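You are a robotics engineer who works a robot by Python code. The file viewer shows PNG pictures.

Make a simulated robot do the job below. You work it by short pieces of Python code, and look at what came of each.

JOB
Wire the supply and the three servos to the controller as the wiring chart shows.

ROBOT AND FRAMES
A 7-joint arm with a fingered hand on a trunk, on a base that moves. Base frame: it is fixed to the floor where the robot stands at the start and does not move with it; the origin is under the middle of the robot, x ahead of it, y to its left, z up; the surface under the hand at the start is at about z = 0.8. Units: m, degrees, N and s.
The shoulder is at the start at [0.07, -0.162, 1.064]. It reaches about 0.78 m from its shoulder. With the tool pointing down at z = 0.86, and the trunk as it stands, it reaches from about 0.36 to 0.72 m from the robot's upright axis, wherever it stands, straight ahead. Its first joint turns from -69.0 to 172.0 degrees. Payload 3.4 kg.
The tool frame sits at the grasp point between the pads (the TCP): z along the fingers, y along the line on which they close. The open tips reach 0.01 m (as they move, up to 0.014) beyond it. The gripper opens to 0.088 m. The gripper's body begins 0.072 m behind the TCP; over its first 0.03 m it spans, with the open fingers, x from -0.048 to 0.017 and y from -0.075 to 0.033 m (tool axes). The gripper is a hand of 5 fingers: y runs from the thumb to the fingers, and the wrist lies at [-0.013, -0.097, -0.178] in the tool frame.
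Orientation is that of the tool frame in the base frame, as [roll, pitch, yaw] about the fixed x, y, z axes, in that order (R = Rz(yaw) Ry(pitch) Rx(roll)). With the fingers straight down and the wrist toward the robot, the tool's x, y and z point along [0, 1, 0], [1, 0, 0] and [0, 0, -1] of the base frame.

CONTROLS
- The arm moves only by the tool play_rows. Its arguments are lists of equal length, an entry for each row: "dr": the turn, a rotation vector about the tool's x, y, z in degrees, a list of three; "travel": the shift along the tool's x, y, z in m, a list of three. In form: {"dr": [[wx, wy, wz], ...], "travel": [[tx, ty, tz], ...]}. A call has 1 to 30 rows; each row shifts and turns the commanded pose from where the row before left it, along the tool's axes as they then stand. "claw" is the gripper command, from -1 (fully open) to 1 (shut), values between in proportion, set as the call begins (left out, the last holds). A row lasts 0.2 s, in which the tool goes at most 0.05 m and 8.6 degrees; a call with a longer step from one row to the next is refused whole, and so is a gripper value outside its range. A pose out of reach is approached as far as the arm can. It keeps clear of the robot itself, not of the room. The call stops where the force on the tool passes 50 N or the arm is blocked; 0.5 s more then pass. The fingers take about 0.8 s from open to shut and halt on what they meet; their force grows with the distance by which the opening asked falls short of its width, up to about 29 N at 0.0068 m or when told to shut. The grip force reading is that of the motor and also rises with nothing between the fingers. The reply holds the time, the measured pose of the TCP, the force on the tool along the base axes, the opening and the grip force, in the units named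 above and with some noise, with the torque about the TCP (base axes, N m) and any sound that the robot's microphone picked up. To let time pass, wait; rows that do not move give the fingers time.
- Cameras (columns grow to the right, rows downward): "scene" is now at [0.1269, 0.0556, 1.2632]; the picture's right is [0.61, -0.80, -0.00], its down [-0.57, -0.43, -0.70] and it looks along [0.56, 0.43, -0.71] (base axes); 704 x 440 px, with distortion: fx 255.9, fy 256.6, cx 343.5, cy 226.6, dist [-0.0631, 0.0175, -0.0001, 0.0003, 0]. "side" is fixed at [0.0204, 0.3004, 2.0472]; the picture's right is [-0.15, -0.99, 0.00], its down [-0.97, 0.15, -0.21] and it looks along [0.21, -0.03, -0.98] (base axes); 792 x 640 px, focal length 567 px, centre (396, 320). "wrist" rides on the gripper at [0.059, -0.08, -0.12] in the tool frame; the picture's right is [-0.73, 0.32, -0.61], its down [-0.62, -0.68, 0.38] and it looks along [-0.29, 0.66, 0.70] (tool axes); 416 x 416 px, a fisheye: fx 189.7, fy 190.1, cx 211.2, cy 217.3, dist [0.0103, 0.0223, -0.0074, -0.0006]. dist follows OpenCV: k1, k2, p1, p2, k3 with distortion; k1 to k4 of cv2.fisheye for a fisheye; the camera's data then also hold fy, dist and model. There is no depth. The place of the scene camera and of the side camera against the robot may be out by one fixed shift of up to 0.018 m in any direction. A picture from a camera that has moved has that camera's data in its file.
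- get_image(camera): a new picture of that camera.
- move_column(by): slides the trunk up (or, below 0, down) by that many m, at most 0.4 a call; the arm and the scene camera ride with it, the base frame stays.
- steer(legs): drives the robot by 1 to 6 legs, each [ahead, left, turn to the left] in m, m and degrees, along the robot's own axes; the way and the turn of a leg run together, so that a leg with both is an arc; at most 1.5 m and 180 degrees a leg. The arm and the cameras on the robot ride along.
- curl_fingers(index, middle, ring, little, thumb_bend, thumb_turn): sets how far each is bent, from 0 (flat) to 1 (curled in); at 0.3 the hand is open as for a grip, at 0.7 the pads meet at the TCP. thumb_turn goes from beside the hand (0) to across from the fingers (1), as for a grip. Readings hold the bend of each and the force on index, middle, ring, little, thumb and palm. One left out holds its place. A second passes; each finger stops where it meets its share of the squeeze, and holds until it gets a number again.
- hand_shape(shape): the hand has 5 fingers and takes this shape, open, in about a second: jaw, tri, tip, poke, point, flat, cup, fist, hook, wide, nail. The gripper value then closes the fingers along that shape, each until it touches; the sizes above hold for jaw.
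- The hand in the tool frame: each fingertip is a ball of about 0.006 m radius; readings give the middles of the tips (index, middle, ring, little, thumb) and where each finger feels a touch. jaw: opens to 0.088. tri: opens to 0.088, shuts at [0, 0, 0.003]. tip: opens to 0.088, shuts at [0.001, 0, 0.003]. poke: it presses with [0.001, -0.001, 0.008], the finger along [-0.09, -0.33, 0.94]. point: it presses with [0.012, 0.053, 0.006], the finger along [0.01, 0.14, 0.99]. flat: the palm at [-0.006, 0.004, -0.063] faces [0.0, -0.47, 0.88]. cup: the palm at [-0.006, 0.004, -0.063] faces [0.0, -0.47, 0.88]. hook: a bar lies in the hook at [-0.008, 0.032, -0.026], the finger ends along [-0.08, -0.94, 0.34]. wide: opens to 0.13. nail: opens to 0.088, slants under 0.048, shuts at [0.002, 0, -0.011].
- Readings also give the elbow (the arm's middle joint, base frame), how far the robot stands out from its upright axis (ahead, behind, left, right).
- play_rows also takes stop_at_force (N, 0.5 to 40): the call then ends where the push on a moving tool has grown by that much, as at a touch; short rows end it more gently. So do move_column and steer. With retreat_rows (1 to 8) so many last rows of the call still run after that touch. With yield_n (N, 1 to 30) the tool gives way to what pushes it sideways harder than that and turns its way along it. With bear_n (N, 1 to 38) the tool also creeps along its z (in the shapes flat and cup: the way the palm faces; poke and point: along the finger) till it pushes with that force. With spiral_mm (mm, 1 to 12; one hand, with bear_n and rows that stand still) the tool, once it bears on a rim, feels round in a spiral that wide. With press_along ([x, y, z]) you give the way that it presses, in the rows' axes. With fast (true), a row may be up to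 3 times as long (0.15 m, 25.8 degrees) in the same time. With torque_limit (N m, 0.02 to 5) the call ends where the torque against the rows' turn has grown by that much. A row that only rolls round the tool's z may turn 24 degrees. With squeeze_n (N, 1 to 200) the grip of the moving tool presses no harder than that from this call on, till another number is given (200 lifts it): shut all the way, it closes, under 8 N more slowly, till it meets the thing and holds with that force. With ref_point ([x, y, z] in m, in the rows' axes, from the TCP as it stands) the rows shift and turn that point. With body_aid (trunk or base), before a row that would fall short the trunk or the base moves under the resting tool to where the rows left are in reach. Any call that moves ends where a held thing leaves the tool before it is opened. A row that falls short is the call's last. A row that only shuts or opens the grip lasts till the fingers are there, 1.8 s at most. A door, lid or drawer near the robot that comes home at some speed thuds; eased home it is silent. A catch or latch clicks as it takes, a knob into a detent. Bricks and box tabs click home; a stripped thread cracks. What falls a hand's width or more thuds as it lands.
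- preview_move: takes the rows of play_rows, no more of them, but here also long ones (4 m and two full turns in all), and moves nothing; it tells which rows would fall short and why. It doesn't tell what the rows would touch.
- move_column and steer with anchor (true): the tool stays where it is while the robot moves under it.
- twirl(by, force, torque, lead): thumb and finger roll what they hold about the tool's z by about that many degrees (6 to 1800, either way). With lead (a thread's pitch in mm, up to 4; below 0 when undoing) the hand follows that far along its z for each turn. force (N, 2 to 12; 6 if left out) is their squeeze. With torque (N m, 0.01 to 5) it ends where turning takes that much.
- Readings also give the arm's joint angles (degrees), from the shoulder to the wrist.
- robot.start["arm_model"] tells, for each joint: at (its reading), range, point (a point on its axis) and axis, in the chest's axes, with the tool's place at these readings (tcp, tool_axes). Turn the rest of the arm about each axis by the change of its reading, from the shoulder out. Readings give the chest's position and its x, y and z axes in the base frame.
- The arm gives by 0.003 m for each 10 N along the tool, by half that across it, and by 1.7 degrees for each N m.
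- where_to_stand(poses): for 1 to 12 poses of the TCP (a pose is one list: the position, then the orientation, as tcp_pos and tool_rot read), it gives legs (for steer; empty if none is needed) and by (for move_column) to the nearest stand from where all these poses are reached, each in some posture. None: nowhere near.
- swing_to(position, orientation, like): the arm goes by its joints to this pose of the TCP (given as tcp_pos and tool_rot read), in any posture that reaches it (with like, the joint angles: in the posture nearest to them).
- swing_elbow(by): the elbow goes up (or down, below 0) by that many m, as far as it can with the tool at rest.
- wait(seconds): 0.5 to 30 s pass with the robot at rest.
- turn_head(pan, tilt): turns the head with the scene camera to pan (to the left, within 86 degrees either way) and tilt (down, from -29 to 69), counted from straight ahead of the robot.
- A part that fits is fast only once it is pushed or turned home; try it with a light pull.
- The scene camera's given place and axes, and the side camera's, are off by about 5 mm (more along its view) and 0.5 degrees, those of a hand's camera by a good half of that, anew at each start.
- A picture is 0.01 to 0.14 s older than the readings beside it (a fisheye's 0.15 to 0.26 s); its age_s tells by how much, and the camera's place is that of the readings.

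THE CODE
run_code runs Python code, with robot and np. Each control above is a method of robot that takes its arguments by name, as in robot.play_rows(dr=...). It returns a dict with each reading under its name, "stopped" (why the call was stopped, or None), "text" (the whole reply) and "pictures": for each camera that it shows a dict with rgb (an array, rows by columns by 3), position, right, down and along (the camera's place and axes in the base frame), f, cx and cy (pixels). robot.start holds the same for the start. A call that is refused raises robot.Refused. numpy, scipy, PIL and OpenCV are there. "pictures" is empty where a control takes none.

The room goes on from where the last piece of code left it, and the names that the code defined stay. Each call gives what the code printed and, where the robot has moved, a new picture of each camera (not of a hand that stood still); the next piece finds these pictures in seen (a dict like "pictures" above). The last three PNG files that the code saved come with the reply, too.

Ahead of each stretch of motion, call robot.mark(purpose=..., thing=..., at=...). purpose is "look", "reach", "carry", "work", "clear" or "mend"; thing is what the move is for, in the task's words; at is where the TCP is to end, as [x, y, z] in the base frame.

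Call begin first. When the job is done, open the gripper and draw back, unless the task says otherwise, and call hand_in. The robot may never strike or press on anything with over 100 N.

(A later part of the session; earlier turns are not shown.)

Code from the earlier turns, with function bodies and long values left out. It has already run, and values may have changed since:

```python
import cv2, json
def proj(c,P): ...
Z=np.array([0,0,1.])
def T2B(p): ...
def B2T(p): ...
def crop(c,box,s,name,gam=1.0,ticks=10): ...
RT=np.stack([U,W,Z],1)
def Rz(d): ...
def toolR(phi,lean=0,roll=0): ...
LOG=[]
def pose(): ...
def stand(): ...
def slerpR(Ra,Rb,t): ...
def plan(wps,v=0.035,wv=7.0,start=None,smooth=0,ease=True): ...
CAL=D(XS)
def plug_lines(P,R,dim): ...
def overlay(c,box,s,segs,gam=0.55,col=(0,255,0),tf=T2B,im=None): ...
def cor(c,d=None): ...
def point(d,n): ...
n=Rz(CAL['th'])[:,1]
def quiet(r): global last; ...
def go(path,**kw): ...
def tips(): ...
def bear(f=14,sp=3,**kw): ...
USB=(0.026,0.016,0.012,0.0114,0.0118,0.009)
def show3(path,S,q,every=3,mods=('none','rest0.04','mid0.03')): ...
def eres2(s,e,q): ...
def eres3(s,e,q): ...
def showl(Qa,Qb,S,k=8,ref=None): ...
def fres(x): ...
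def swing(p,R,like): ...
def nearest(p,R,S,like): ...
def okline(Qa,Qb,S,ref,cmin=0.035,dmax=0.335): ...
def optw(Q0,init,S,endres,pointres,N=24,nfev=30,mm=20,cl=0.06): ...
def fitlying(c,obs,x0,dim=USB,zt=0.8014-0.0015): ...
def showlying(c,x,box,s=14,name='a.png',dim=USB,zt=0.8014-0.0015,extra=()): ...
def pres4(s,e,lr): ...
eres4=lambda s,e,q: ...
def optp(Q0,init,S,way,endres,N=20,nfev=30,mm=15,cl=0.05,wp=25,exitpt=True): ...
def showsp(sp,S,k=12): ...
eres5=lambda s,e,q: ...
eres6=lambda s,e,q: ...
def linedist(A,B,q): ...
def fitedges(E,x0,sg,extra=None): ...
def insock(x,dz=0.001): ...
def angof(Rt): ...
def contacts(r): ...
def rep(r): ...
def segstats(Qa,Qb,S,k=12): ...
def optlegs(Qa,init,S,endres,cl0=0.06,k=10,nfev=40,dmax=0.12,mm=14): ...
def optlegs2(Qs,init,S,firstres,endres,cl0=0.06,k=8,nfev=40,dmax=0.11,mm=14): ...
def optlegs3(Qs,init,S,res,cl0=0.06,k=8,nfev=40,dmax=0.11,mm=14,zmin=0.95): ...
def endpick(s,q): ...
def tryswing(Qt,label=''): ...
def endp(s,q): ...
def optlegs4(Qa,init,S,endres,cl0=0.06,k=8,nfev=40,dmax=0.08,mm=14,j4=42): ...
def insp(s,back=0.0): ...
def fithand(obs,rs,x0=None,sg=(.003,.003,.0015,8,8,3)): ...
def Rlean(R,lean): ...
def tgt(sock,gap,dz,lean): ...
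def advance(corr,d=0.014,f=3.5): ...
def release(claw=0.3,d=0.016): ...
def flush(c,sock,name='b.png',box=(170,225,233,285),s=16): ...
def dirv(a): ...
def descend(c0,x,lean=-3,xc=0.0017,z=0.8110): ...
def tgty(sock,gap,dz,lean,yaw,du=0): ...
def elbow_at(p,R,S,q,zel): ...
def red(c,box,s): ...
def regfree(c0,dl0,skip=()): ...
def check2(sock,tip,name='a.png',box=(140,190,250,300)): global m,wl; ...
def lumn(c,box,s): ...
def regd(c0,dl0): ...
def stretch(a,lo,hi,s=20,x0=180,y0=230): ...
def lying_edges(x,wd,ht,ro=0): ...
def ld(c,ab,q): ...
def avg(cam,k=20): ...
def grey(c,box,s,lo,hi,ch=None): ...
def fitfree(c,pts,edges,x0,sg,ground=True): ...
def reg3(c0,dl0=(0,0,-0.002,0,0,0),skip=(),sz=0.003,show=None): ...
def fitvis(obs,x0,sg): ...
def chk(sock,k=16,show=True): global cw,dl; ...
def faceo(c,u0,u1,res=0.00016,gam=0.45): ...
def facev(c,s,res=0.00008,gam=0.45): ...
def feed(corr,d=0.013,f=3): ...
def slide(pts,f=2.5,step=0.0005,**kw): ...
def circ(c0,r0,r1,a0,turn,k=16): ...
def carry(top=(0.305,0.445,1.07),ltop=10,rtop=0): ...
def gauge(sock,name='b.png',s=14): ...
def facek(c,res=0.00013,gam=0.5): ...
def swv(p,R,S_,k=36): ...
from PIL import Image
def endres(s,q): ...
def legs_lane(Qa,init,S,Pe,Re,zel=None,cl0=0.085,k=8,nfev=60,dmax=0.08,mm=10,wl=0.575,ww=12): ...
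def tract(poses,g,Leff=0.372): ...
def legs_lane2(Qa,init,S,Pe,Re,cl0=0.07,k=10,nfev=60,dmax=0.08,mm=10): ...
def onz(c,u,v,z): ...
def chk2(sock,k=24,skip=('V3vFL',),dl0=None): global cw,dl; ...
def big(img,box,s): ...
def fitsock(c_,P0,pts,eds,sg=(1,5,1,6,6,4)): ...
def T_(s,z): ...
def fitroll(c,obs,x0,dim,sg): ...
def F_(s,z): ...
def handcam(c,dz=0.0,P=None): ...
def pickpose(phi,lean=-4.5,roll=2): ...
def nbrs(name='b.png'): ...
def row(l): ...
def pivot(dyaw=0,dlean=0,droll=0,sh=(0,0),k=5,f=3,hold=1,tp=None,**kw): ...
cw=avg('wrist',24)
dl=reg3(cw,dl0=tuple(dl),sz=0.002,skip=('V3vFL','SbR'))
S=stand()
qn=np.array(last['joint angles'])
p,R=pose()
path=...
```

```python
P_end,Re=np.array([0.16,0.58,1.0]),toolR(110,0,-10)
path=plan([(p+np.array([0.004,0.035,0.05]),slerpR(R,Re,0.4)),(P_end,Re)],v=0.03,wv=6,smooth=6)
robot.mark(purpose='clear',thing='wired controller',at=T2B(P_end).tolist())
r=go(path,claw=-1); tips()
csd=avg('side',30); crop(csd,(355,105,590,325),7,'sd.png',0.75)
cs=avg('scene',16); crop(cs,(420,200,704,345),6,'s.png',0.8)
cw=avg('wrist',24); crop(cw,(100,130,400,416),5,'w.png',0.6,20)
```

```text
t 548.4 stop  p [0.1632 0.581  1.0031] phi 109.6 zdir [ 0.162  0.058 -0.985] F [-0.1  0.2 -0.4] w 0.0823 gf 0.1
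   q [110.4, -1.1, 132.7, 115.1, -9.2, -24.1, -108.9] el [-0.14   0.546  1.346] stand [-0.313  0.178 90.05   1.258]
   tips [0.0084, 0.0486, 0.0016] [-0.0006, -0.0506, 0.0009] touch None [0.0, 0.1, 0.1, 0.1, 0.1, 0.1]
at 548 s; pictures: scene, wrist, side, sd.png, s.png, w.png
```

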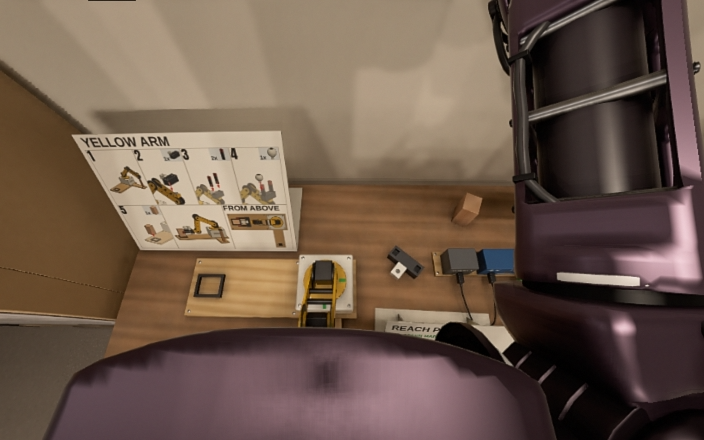

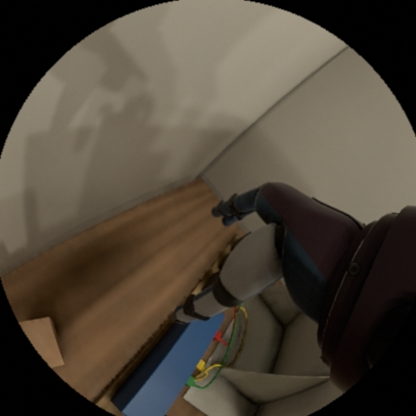

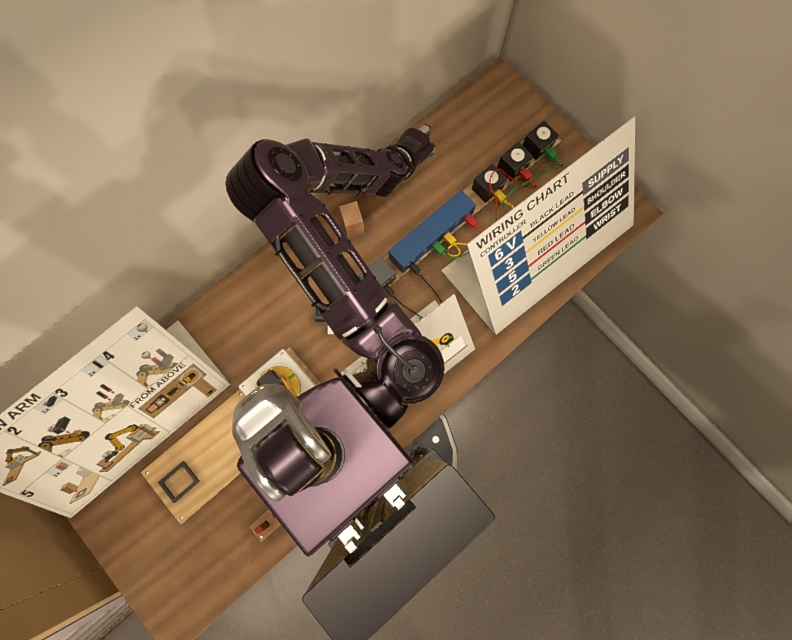

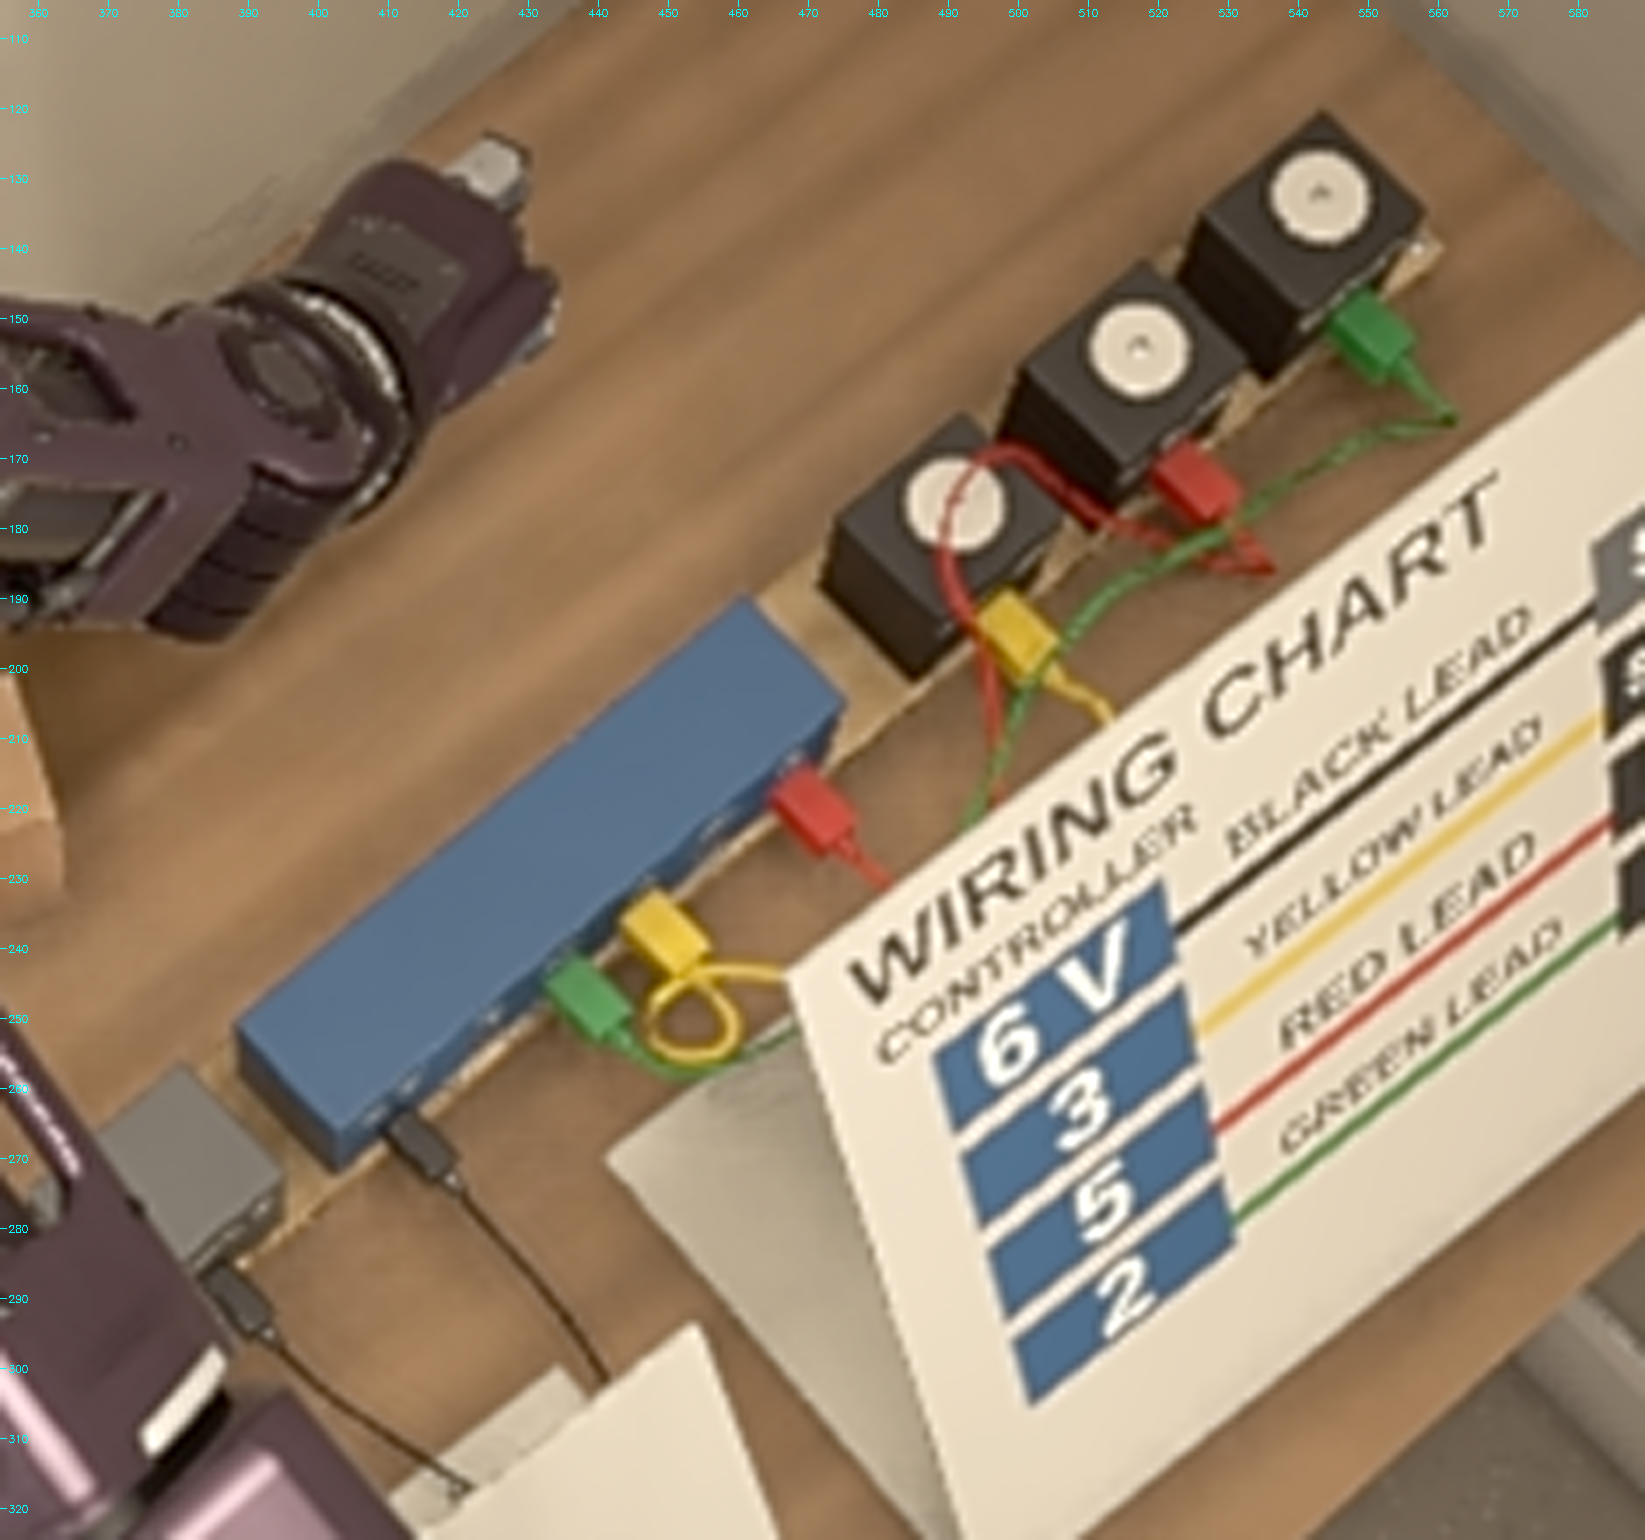

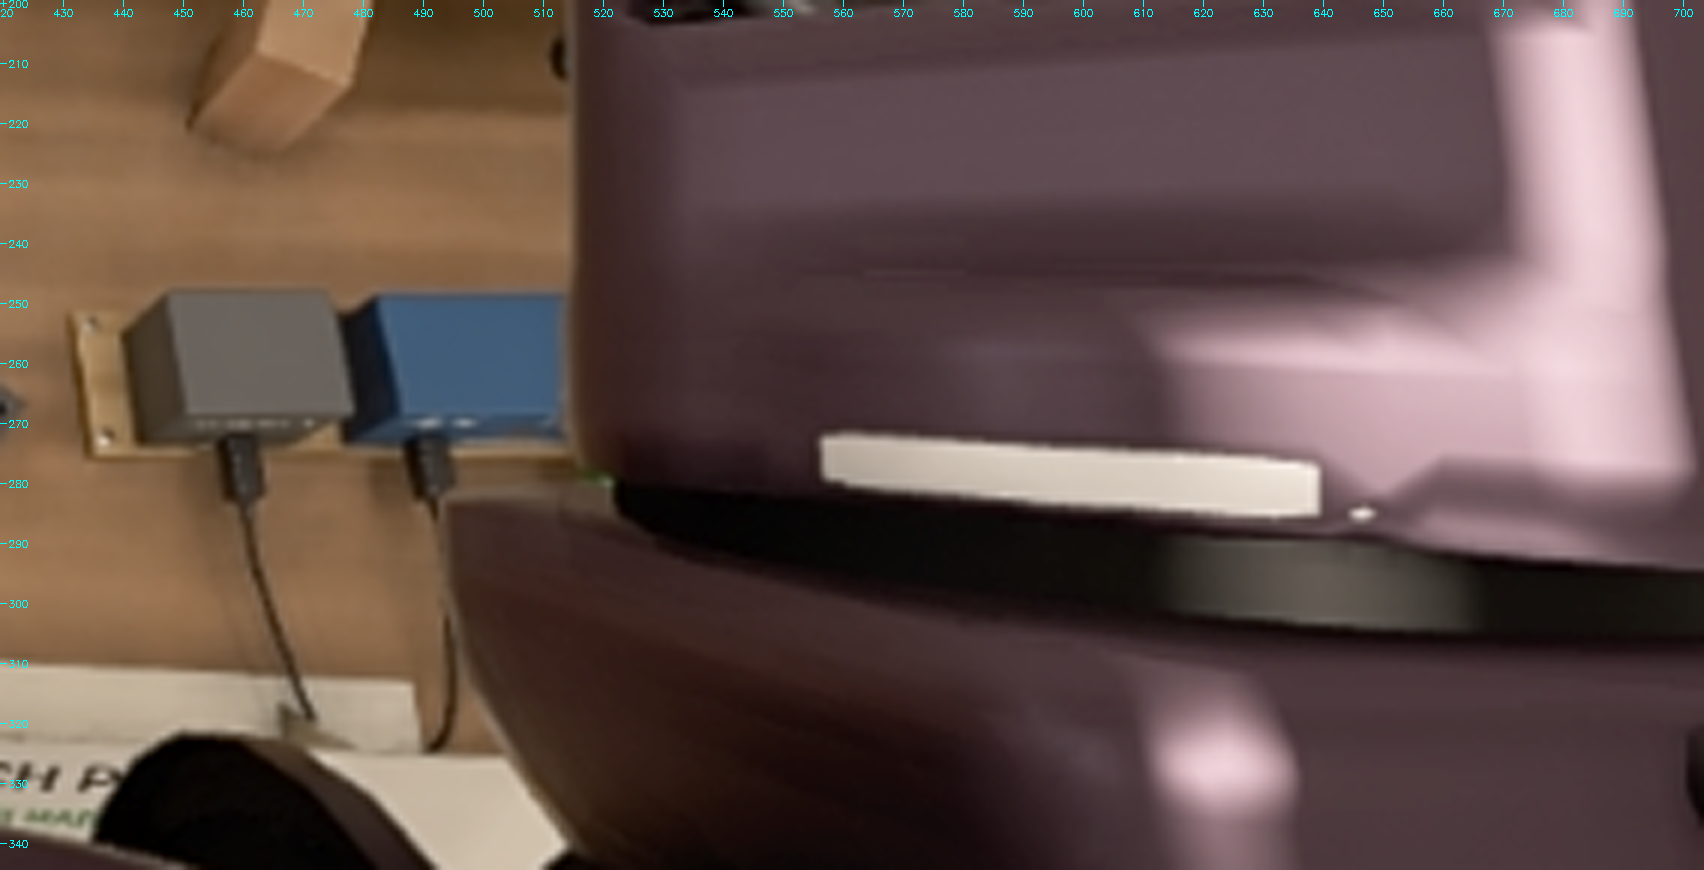

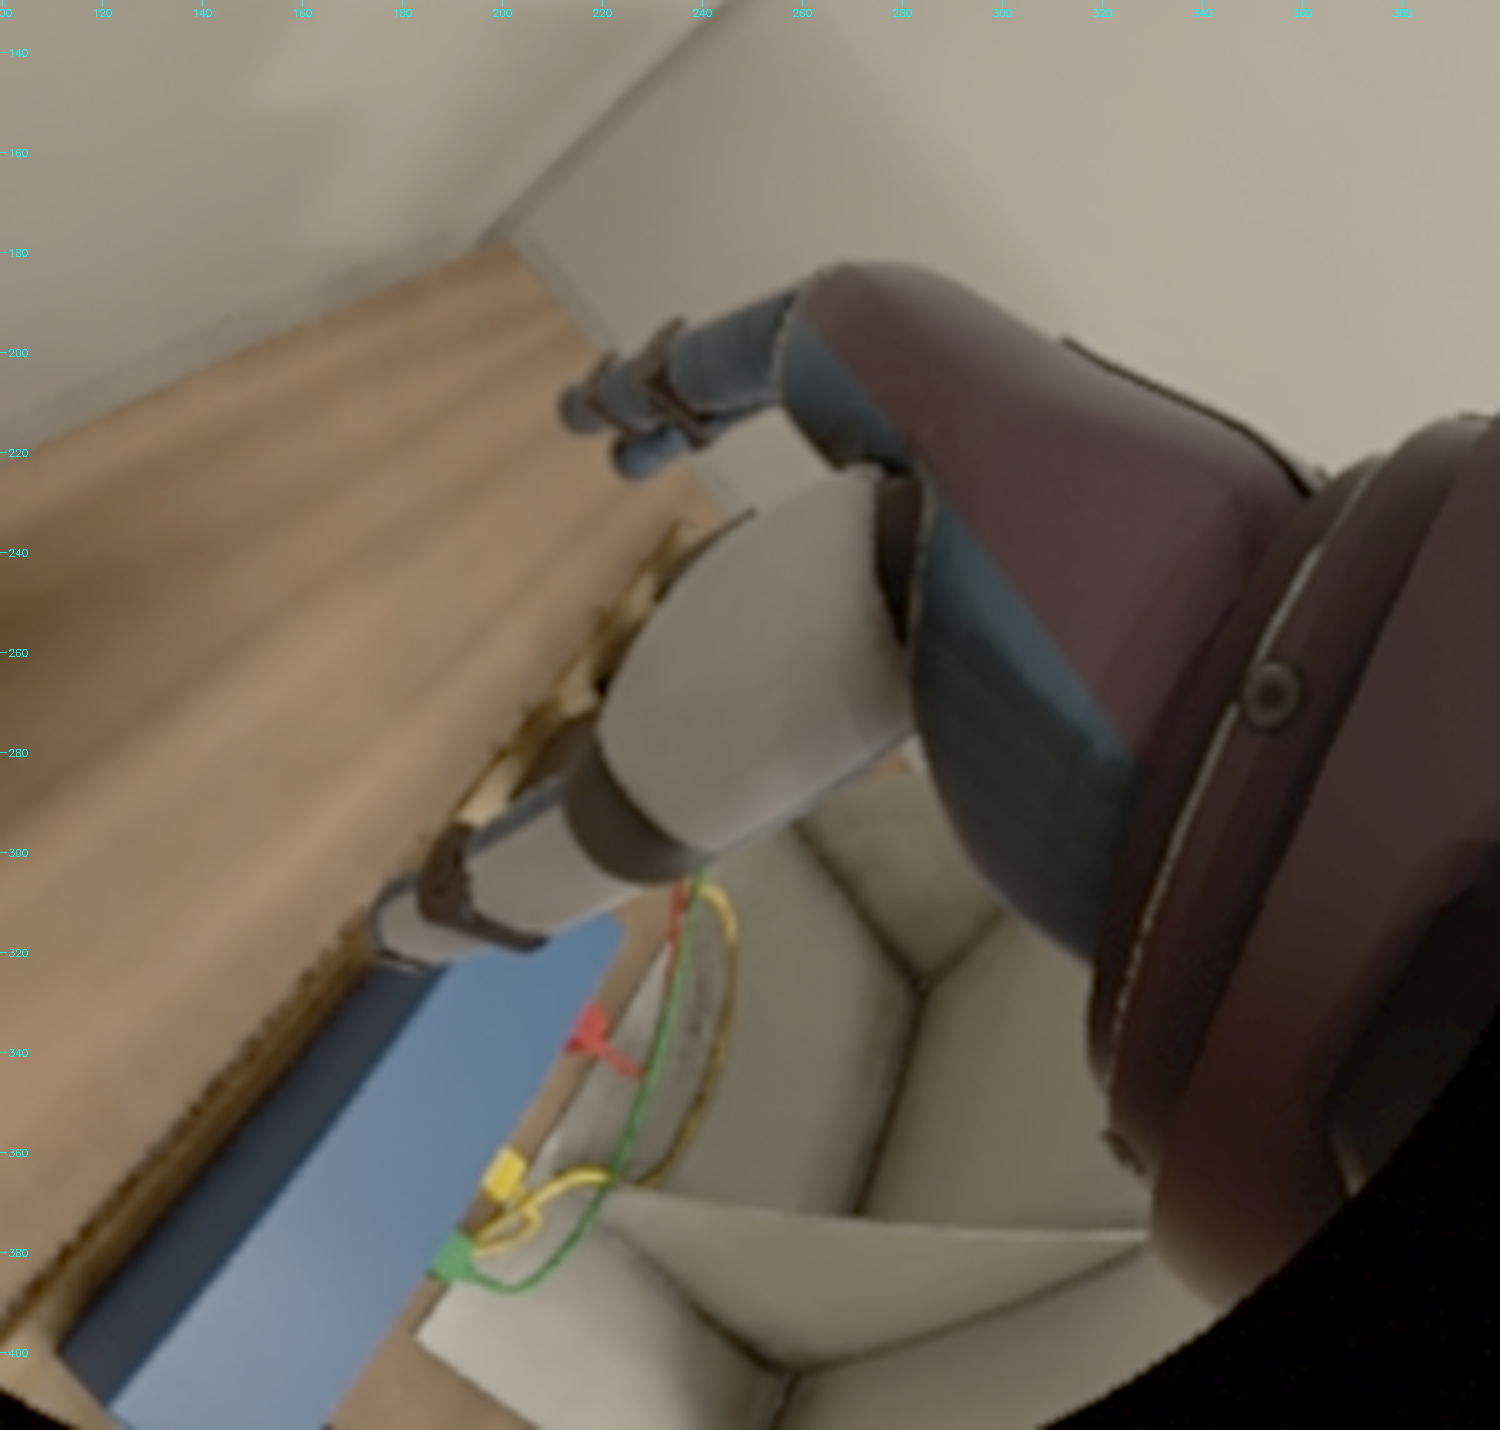

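```python
c0=robot.start['pictures']['side']
Image.fromarray(np.hstack([c0['rgb'],csd['rgb']])).save('cmp.png')
cc=cor(csd); out=[]
for sock in ('k2','k3','k5','v1','v2','v3'):
    P_k=point(CAL,sock)-n*0.013; q_=proj(cc,T2B(P_k)[None])[0].astype(int); bx=np.array([q_[0]-12,q_[1]-12,q_[0]+13,q_[1]+13])
    out.append(np.vstack([crop(csd,bx,12,None,gam=0.7,ticks=0),overlay(cc,bx,12,plug_lines(P_k,Rz(90+CAL['th']),USB)[:],gam=0.7,col=(255,255,255))]))
Image.fromarray(np.hstack(out)).save('g.png')
cands=[(k,v) for k,v in list(globals().items()) if isinstance(v,dict) and 'rgb' in v and 'position' in v and v['rgb'].shape[:2]==(440,704)]
print([(k,B2T(v['position']).round(2)) for k,v in cands])
s0=robot.start['pictures']['scene']
Image.fromarray(s0['rgb']).resize((1760,1100),Image.BICUBIC).save('s0.png')
```

```text
[('sc', array([-0.28,  0.29,  1.39])), ('sc0', array([0.02, 0.14, 1.26])), ('sc1', array([0.02, 0.14, 1.52])), ('sc3', array([0.  , 0.3 , 1.49])), ('sc4', array([0.  , 0.3 , 1.49])), ('sc5', array([0.  , 0.3 , 1.49])), ('sc8', array([0. , 0.3, 1.6])), ('cs', array([-0.31,  0.3 ,  1.43])), ('scA', array([-0.51,  0.28,  1.52])), ('s6', array([-0.51,  0.28,  1.61])), ('s7', array([-0.51,  0.28,  1.61])), ('s8', array([-0.51,  0.28,  1.5 ])), ('sm', array([-0.51,  0.28,  1.5 ])), ('csc', array([-0.27,  0.3 ,  1.39]))]
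at 548 s; pictures: cmp.png, g.png, s0.png
```

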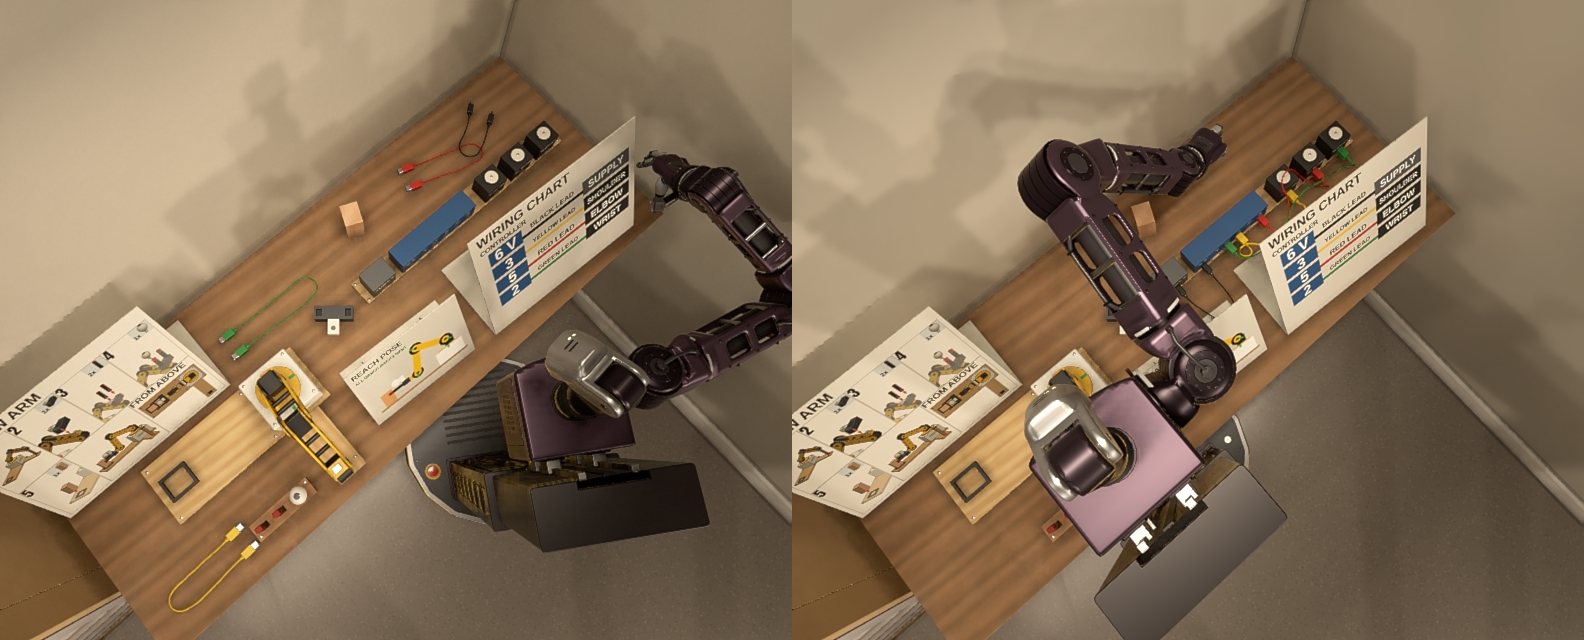

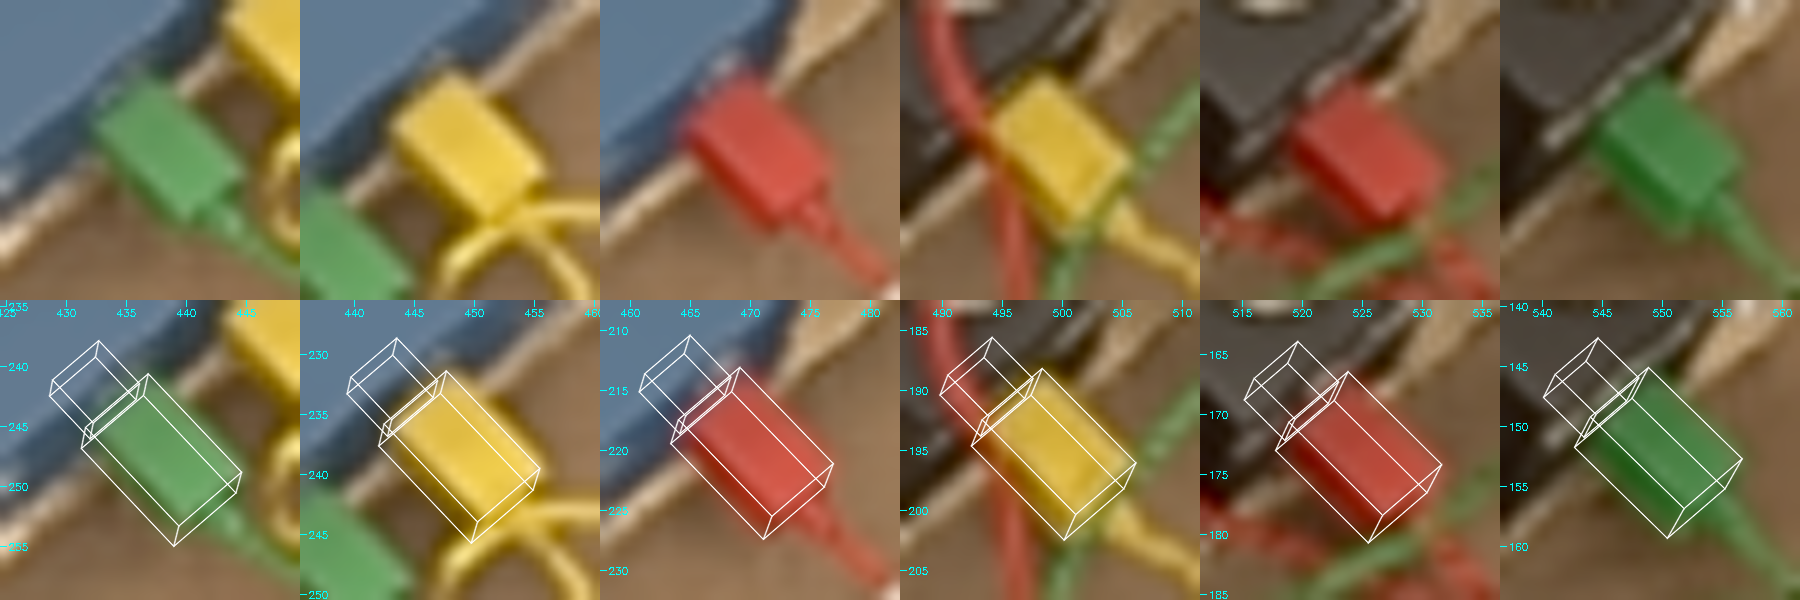

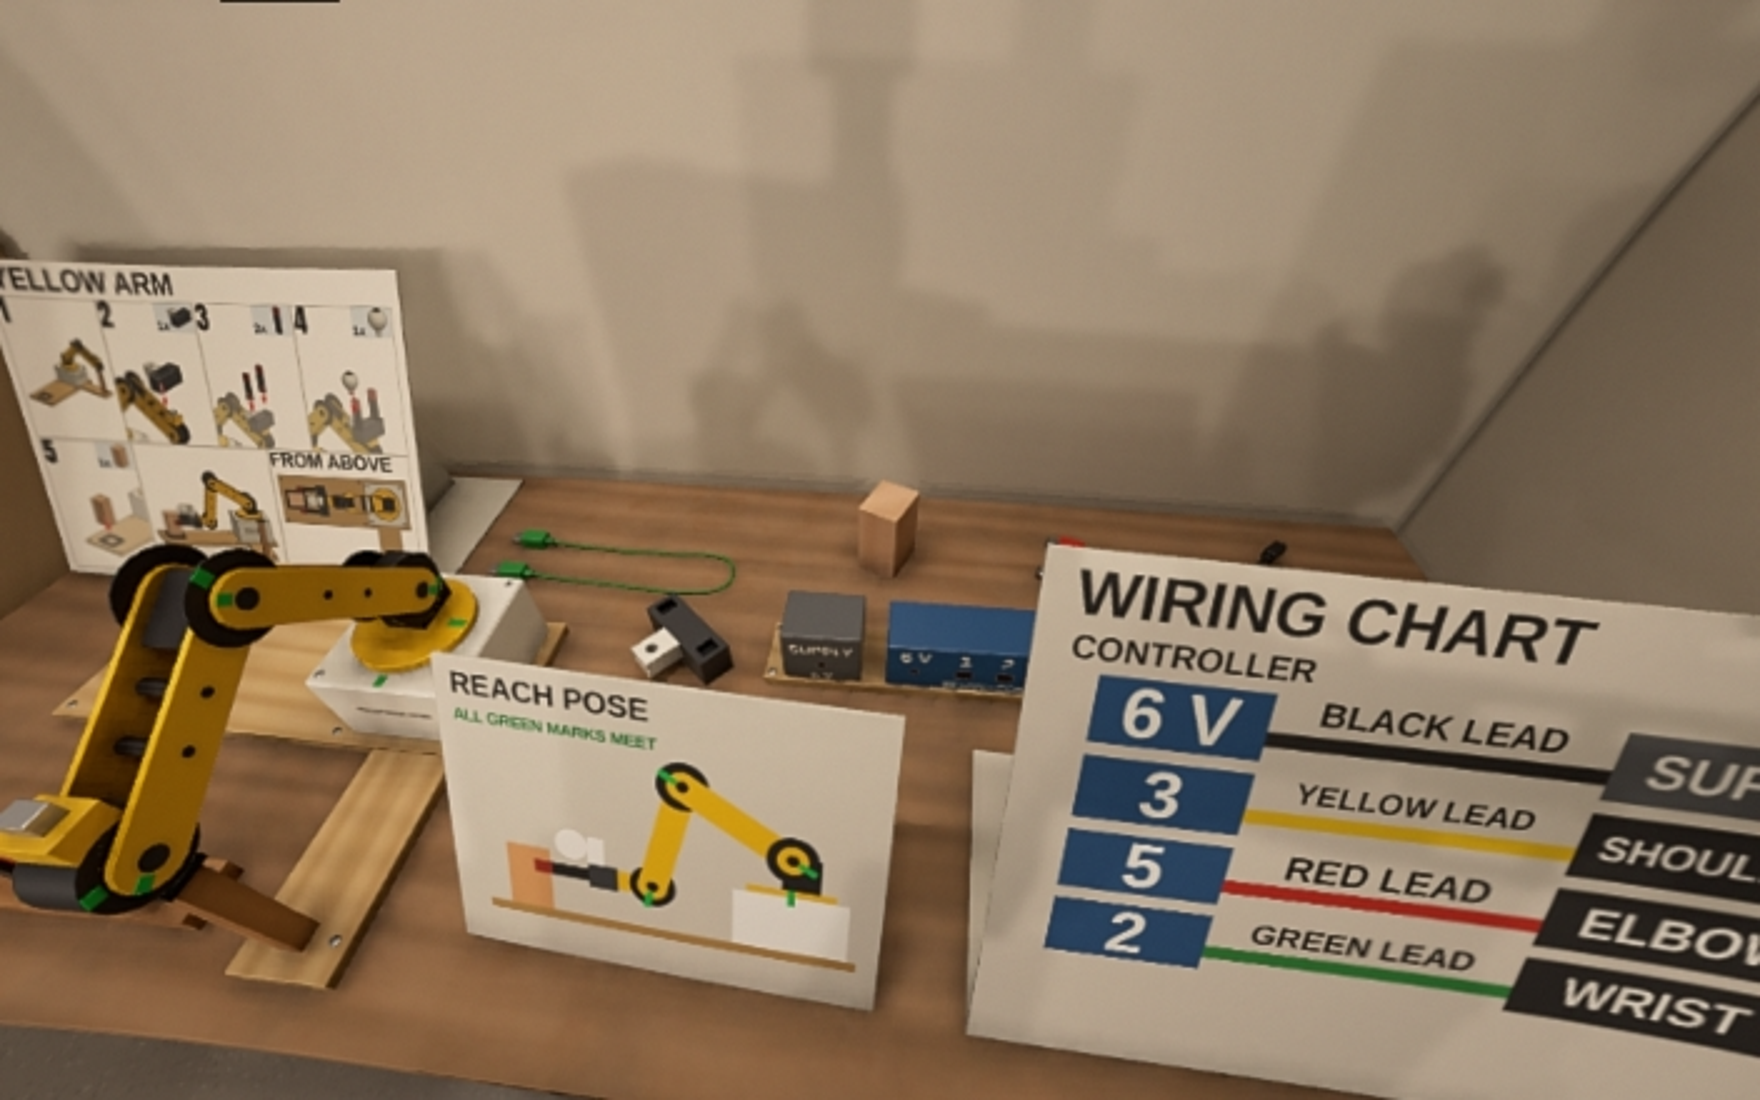

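```python
def face(c,u0=-0.07,u1=0.52,res=0.0004):
    try: cc=cor(c)
    except Exception: cc=c
    U,H=np.meshgrid(np.arange(u0,u1,res),np.arange(0.868,0.805,-res))
    W=0.448+(U-0.0)*np.tan(np.radians(CAL['th']))
    P=np.stack([U.ravel(),W.ravel(),H.ravel()],1)@RT.T
    q=proj(cc,P).astype(np.float32)
    im=cv2.remap(c['rgb'],q[:,0].reshape(U.shape),q[:,1].reshape(U.shape),cv2.INTER_CUBIC)
    return (255*(im/255.)**0.6).astype(np.uint8)
allc=[(k,v) for k,v in list(globals().items()) if isinstance(v,dict) and 'rgb' in v and 'position' in v and 'along' in v]
good=[]
for k,v in allc:
    p_=B2T(v['position']); d=p_-np.array([0.4,0.45,0.845])
    if d[1]<-0.02 and v['rgb'].shape[0]!=640: good.append((-d[1]/np.linalg.norm(d)**2*v['f'],k,p_.round(2)))
good.sort(reverse=True); print([(round(a),k,p_.tolist()) for a,k,p_ in good[:10]])
Image.fromarray(np.vstack([face(globals()[k]) for _,k,_ in good[:8]])).save('f.png')
```

```text
[(438, 'wr4', [0.35, 0.37, 1.0]), (424, 'c4', [0.34, 0.37, 1.0]), (389, 'wr0', [0.41, 0.19, 1.09]), (192, 'sc0', [0.02, 0.14, 1.26]), (192, 's0', [0.02, 0.14, 1.26]), (155, 'wr2', [0.41, 0.19, 1.35]), (154, 'wr1', [0.41, 0.19, 1.35]), (115, 'sc1', [0.02, 0.14, 1.52]), (91, 'wy7', [0.02, 0.31, 1.21]), (69, 't_', [0.1, 0.01, -0.12])]
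at 548 s; pictures: f.png
```

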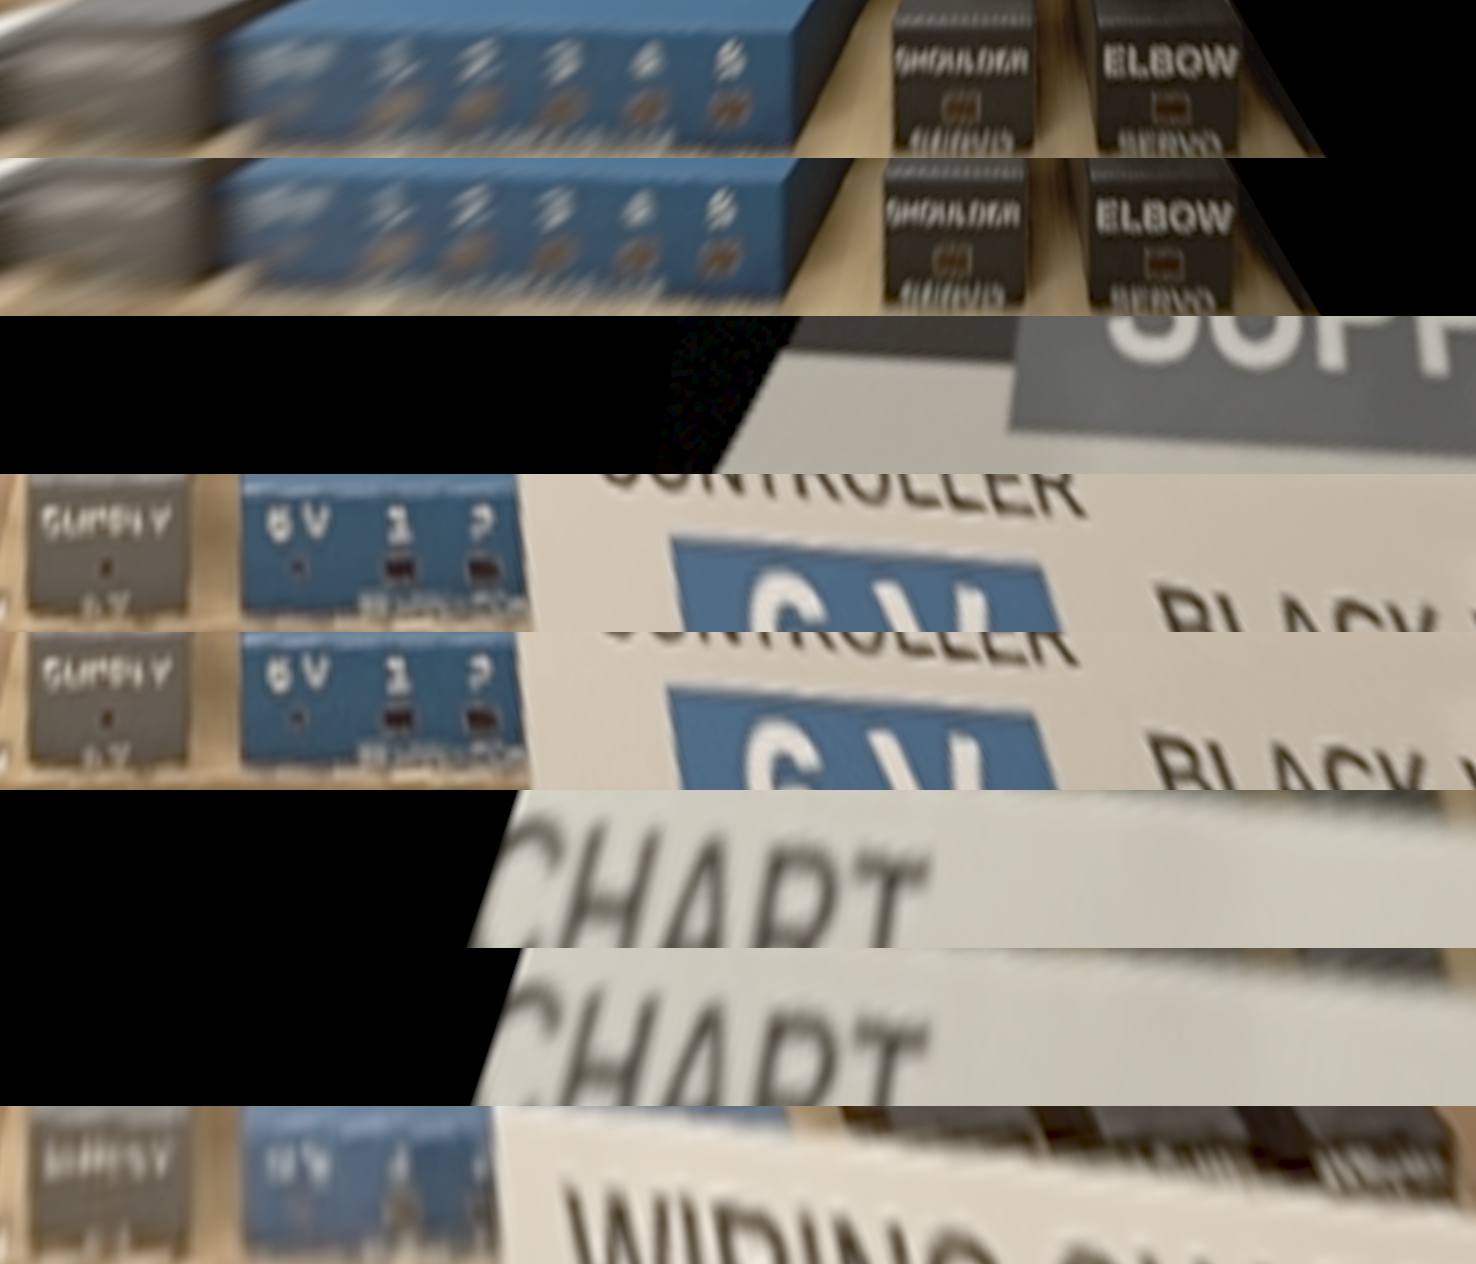

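Request:
hand_in()

```text
Handed in.
```

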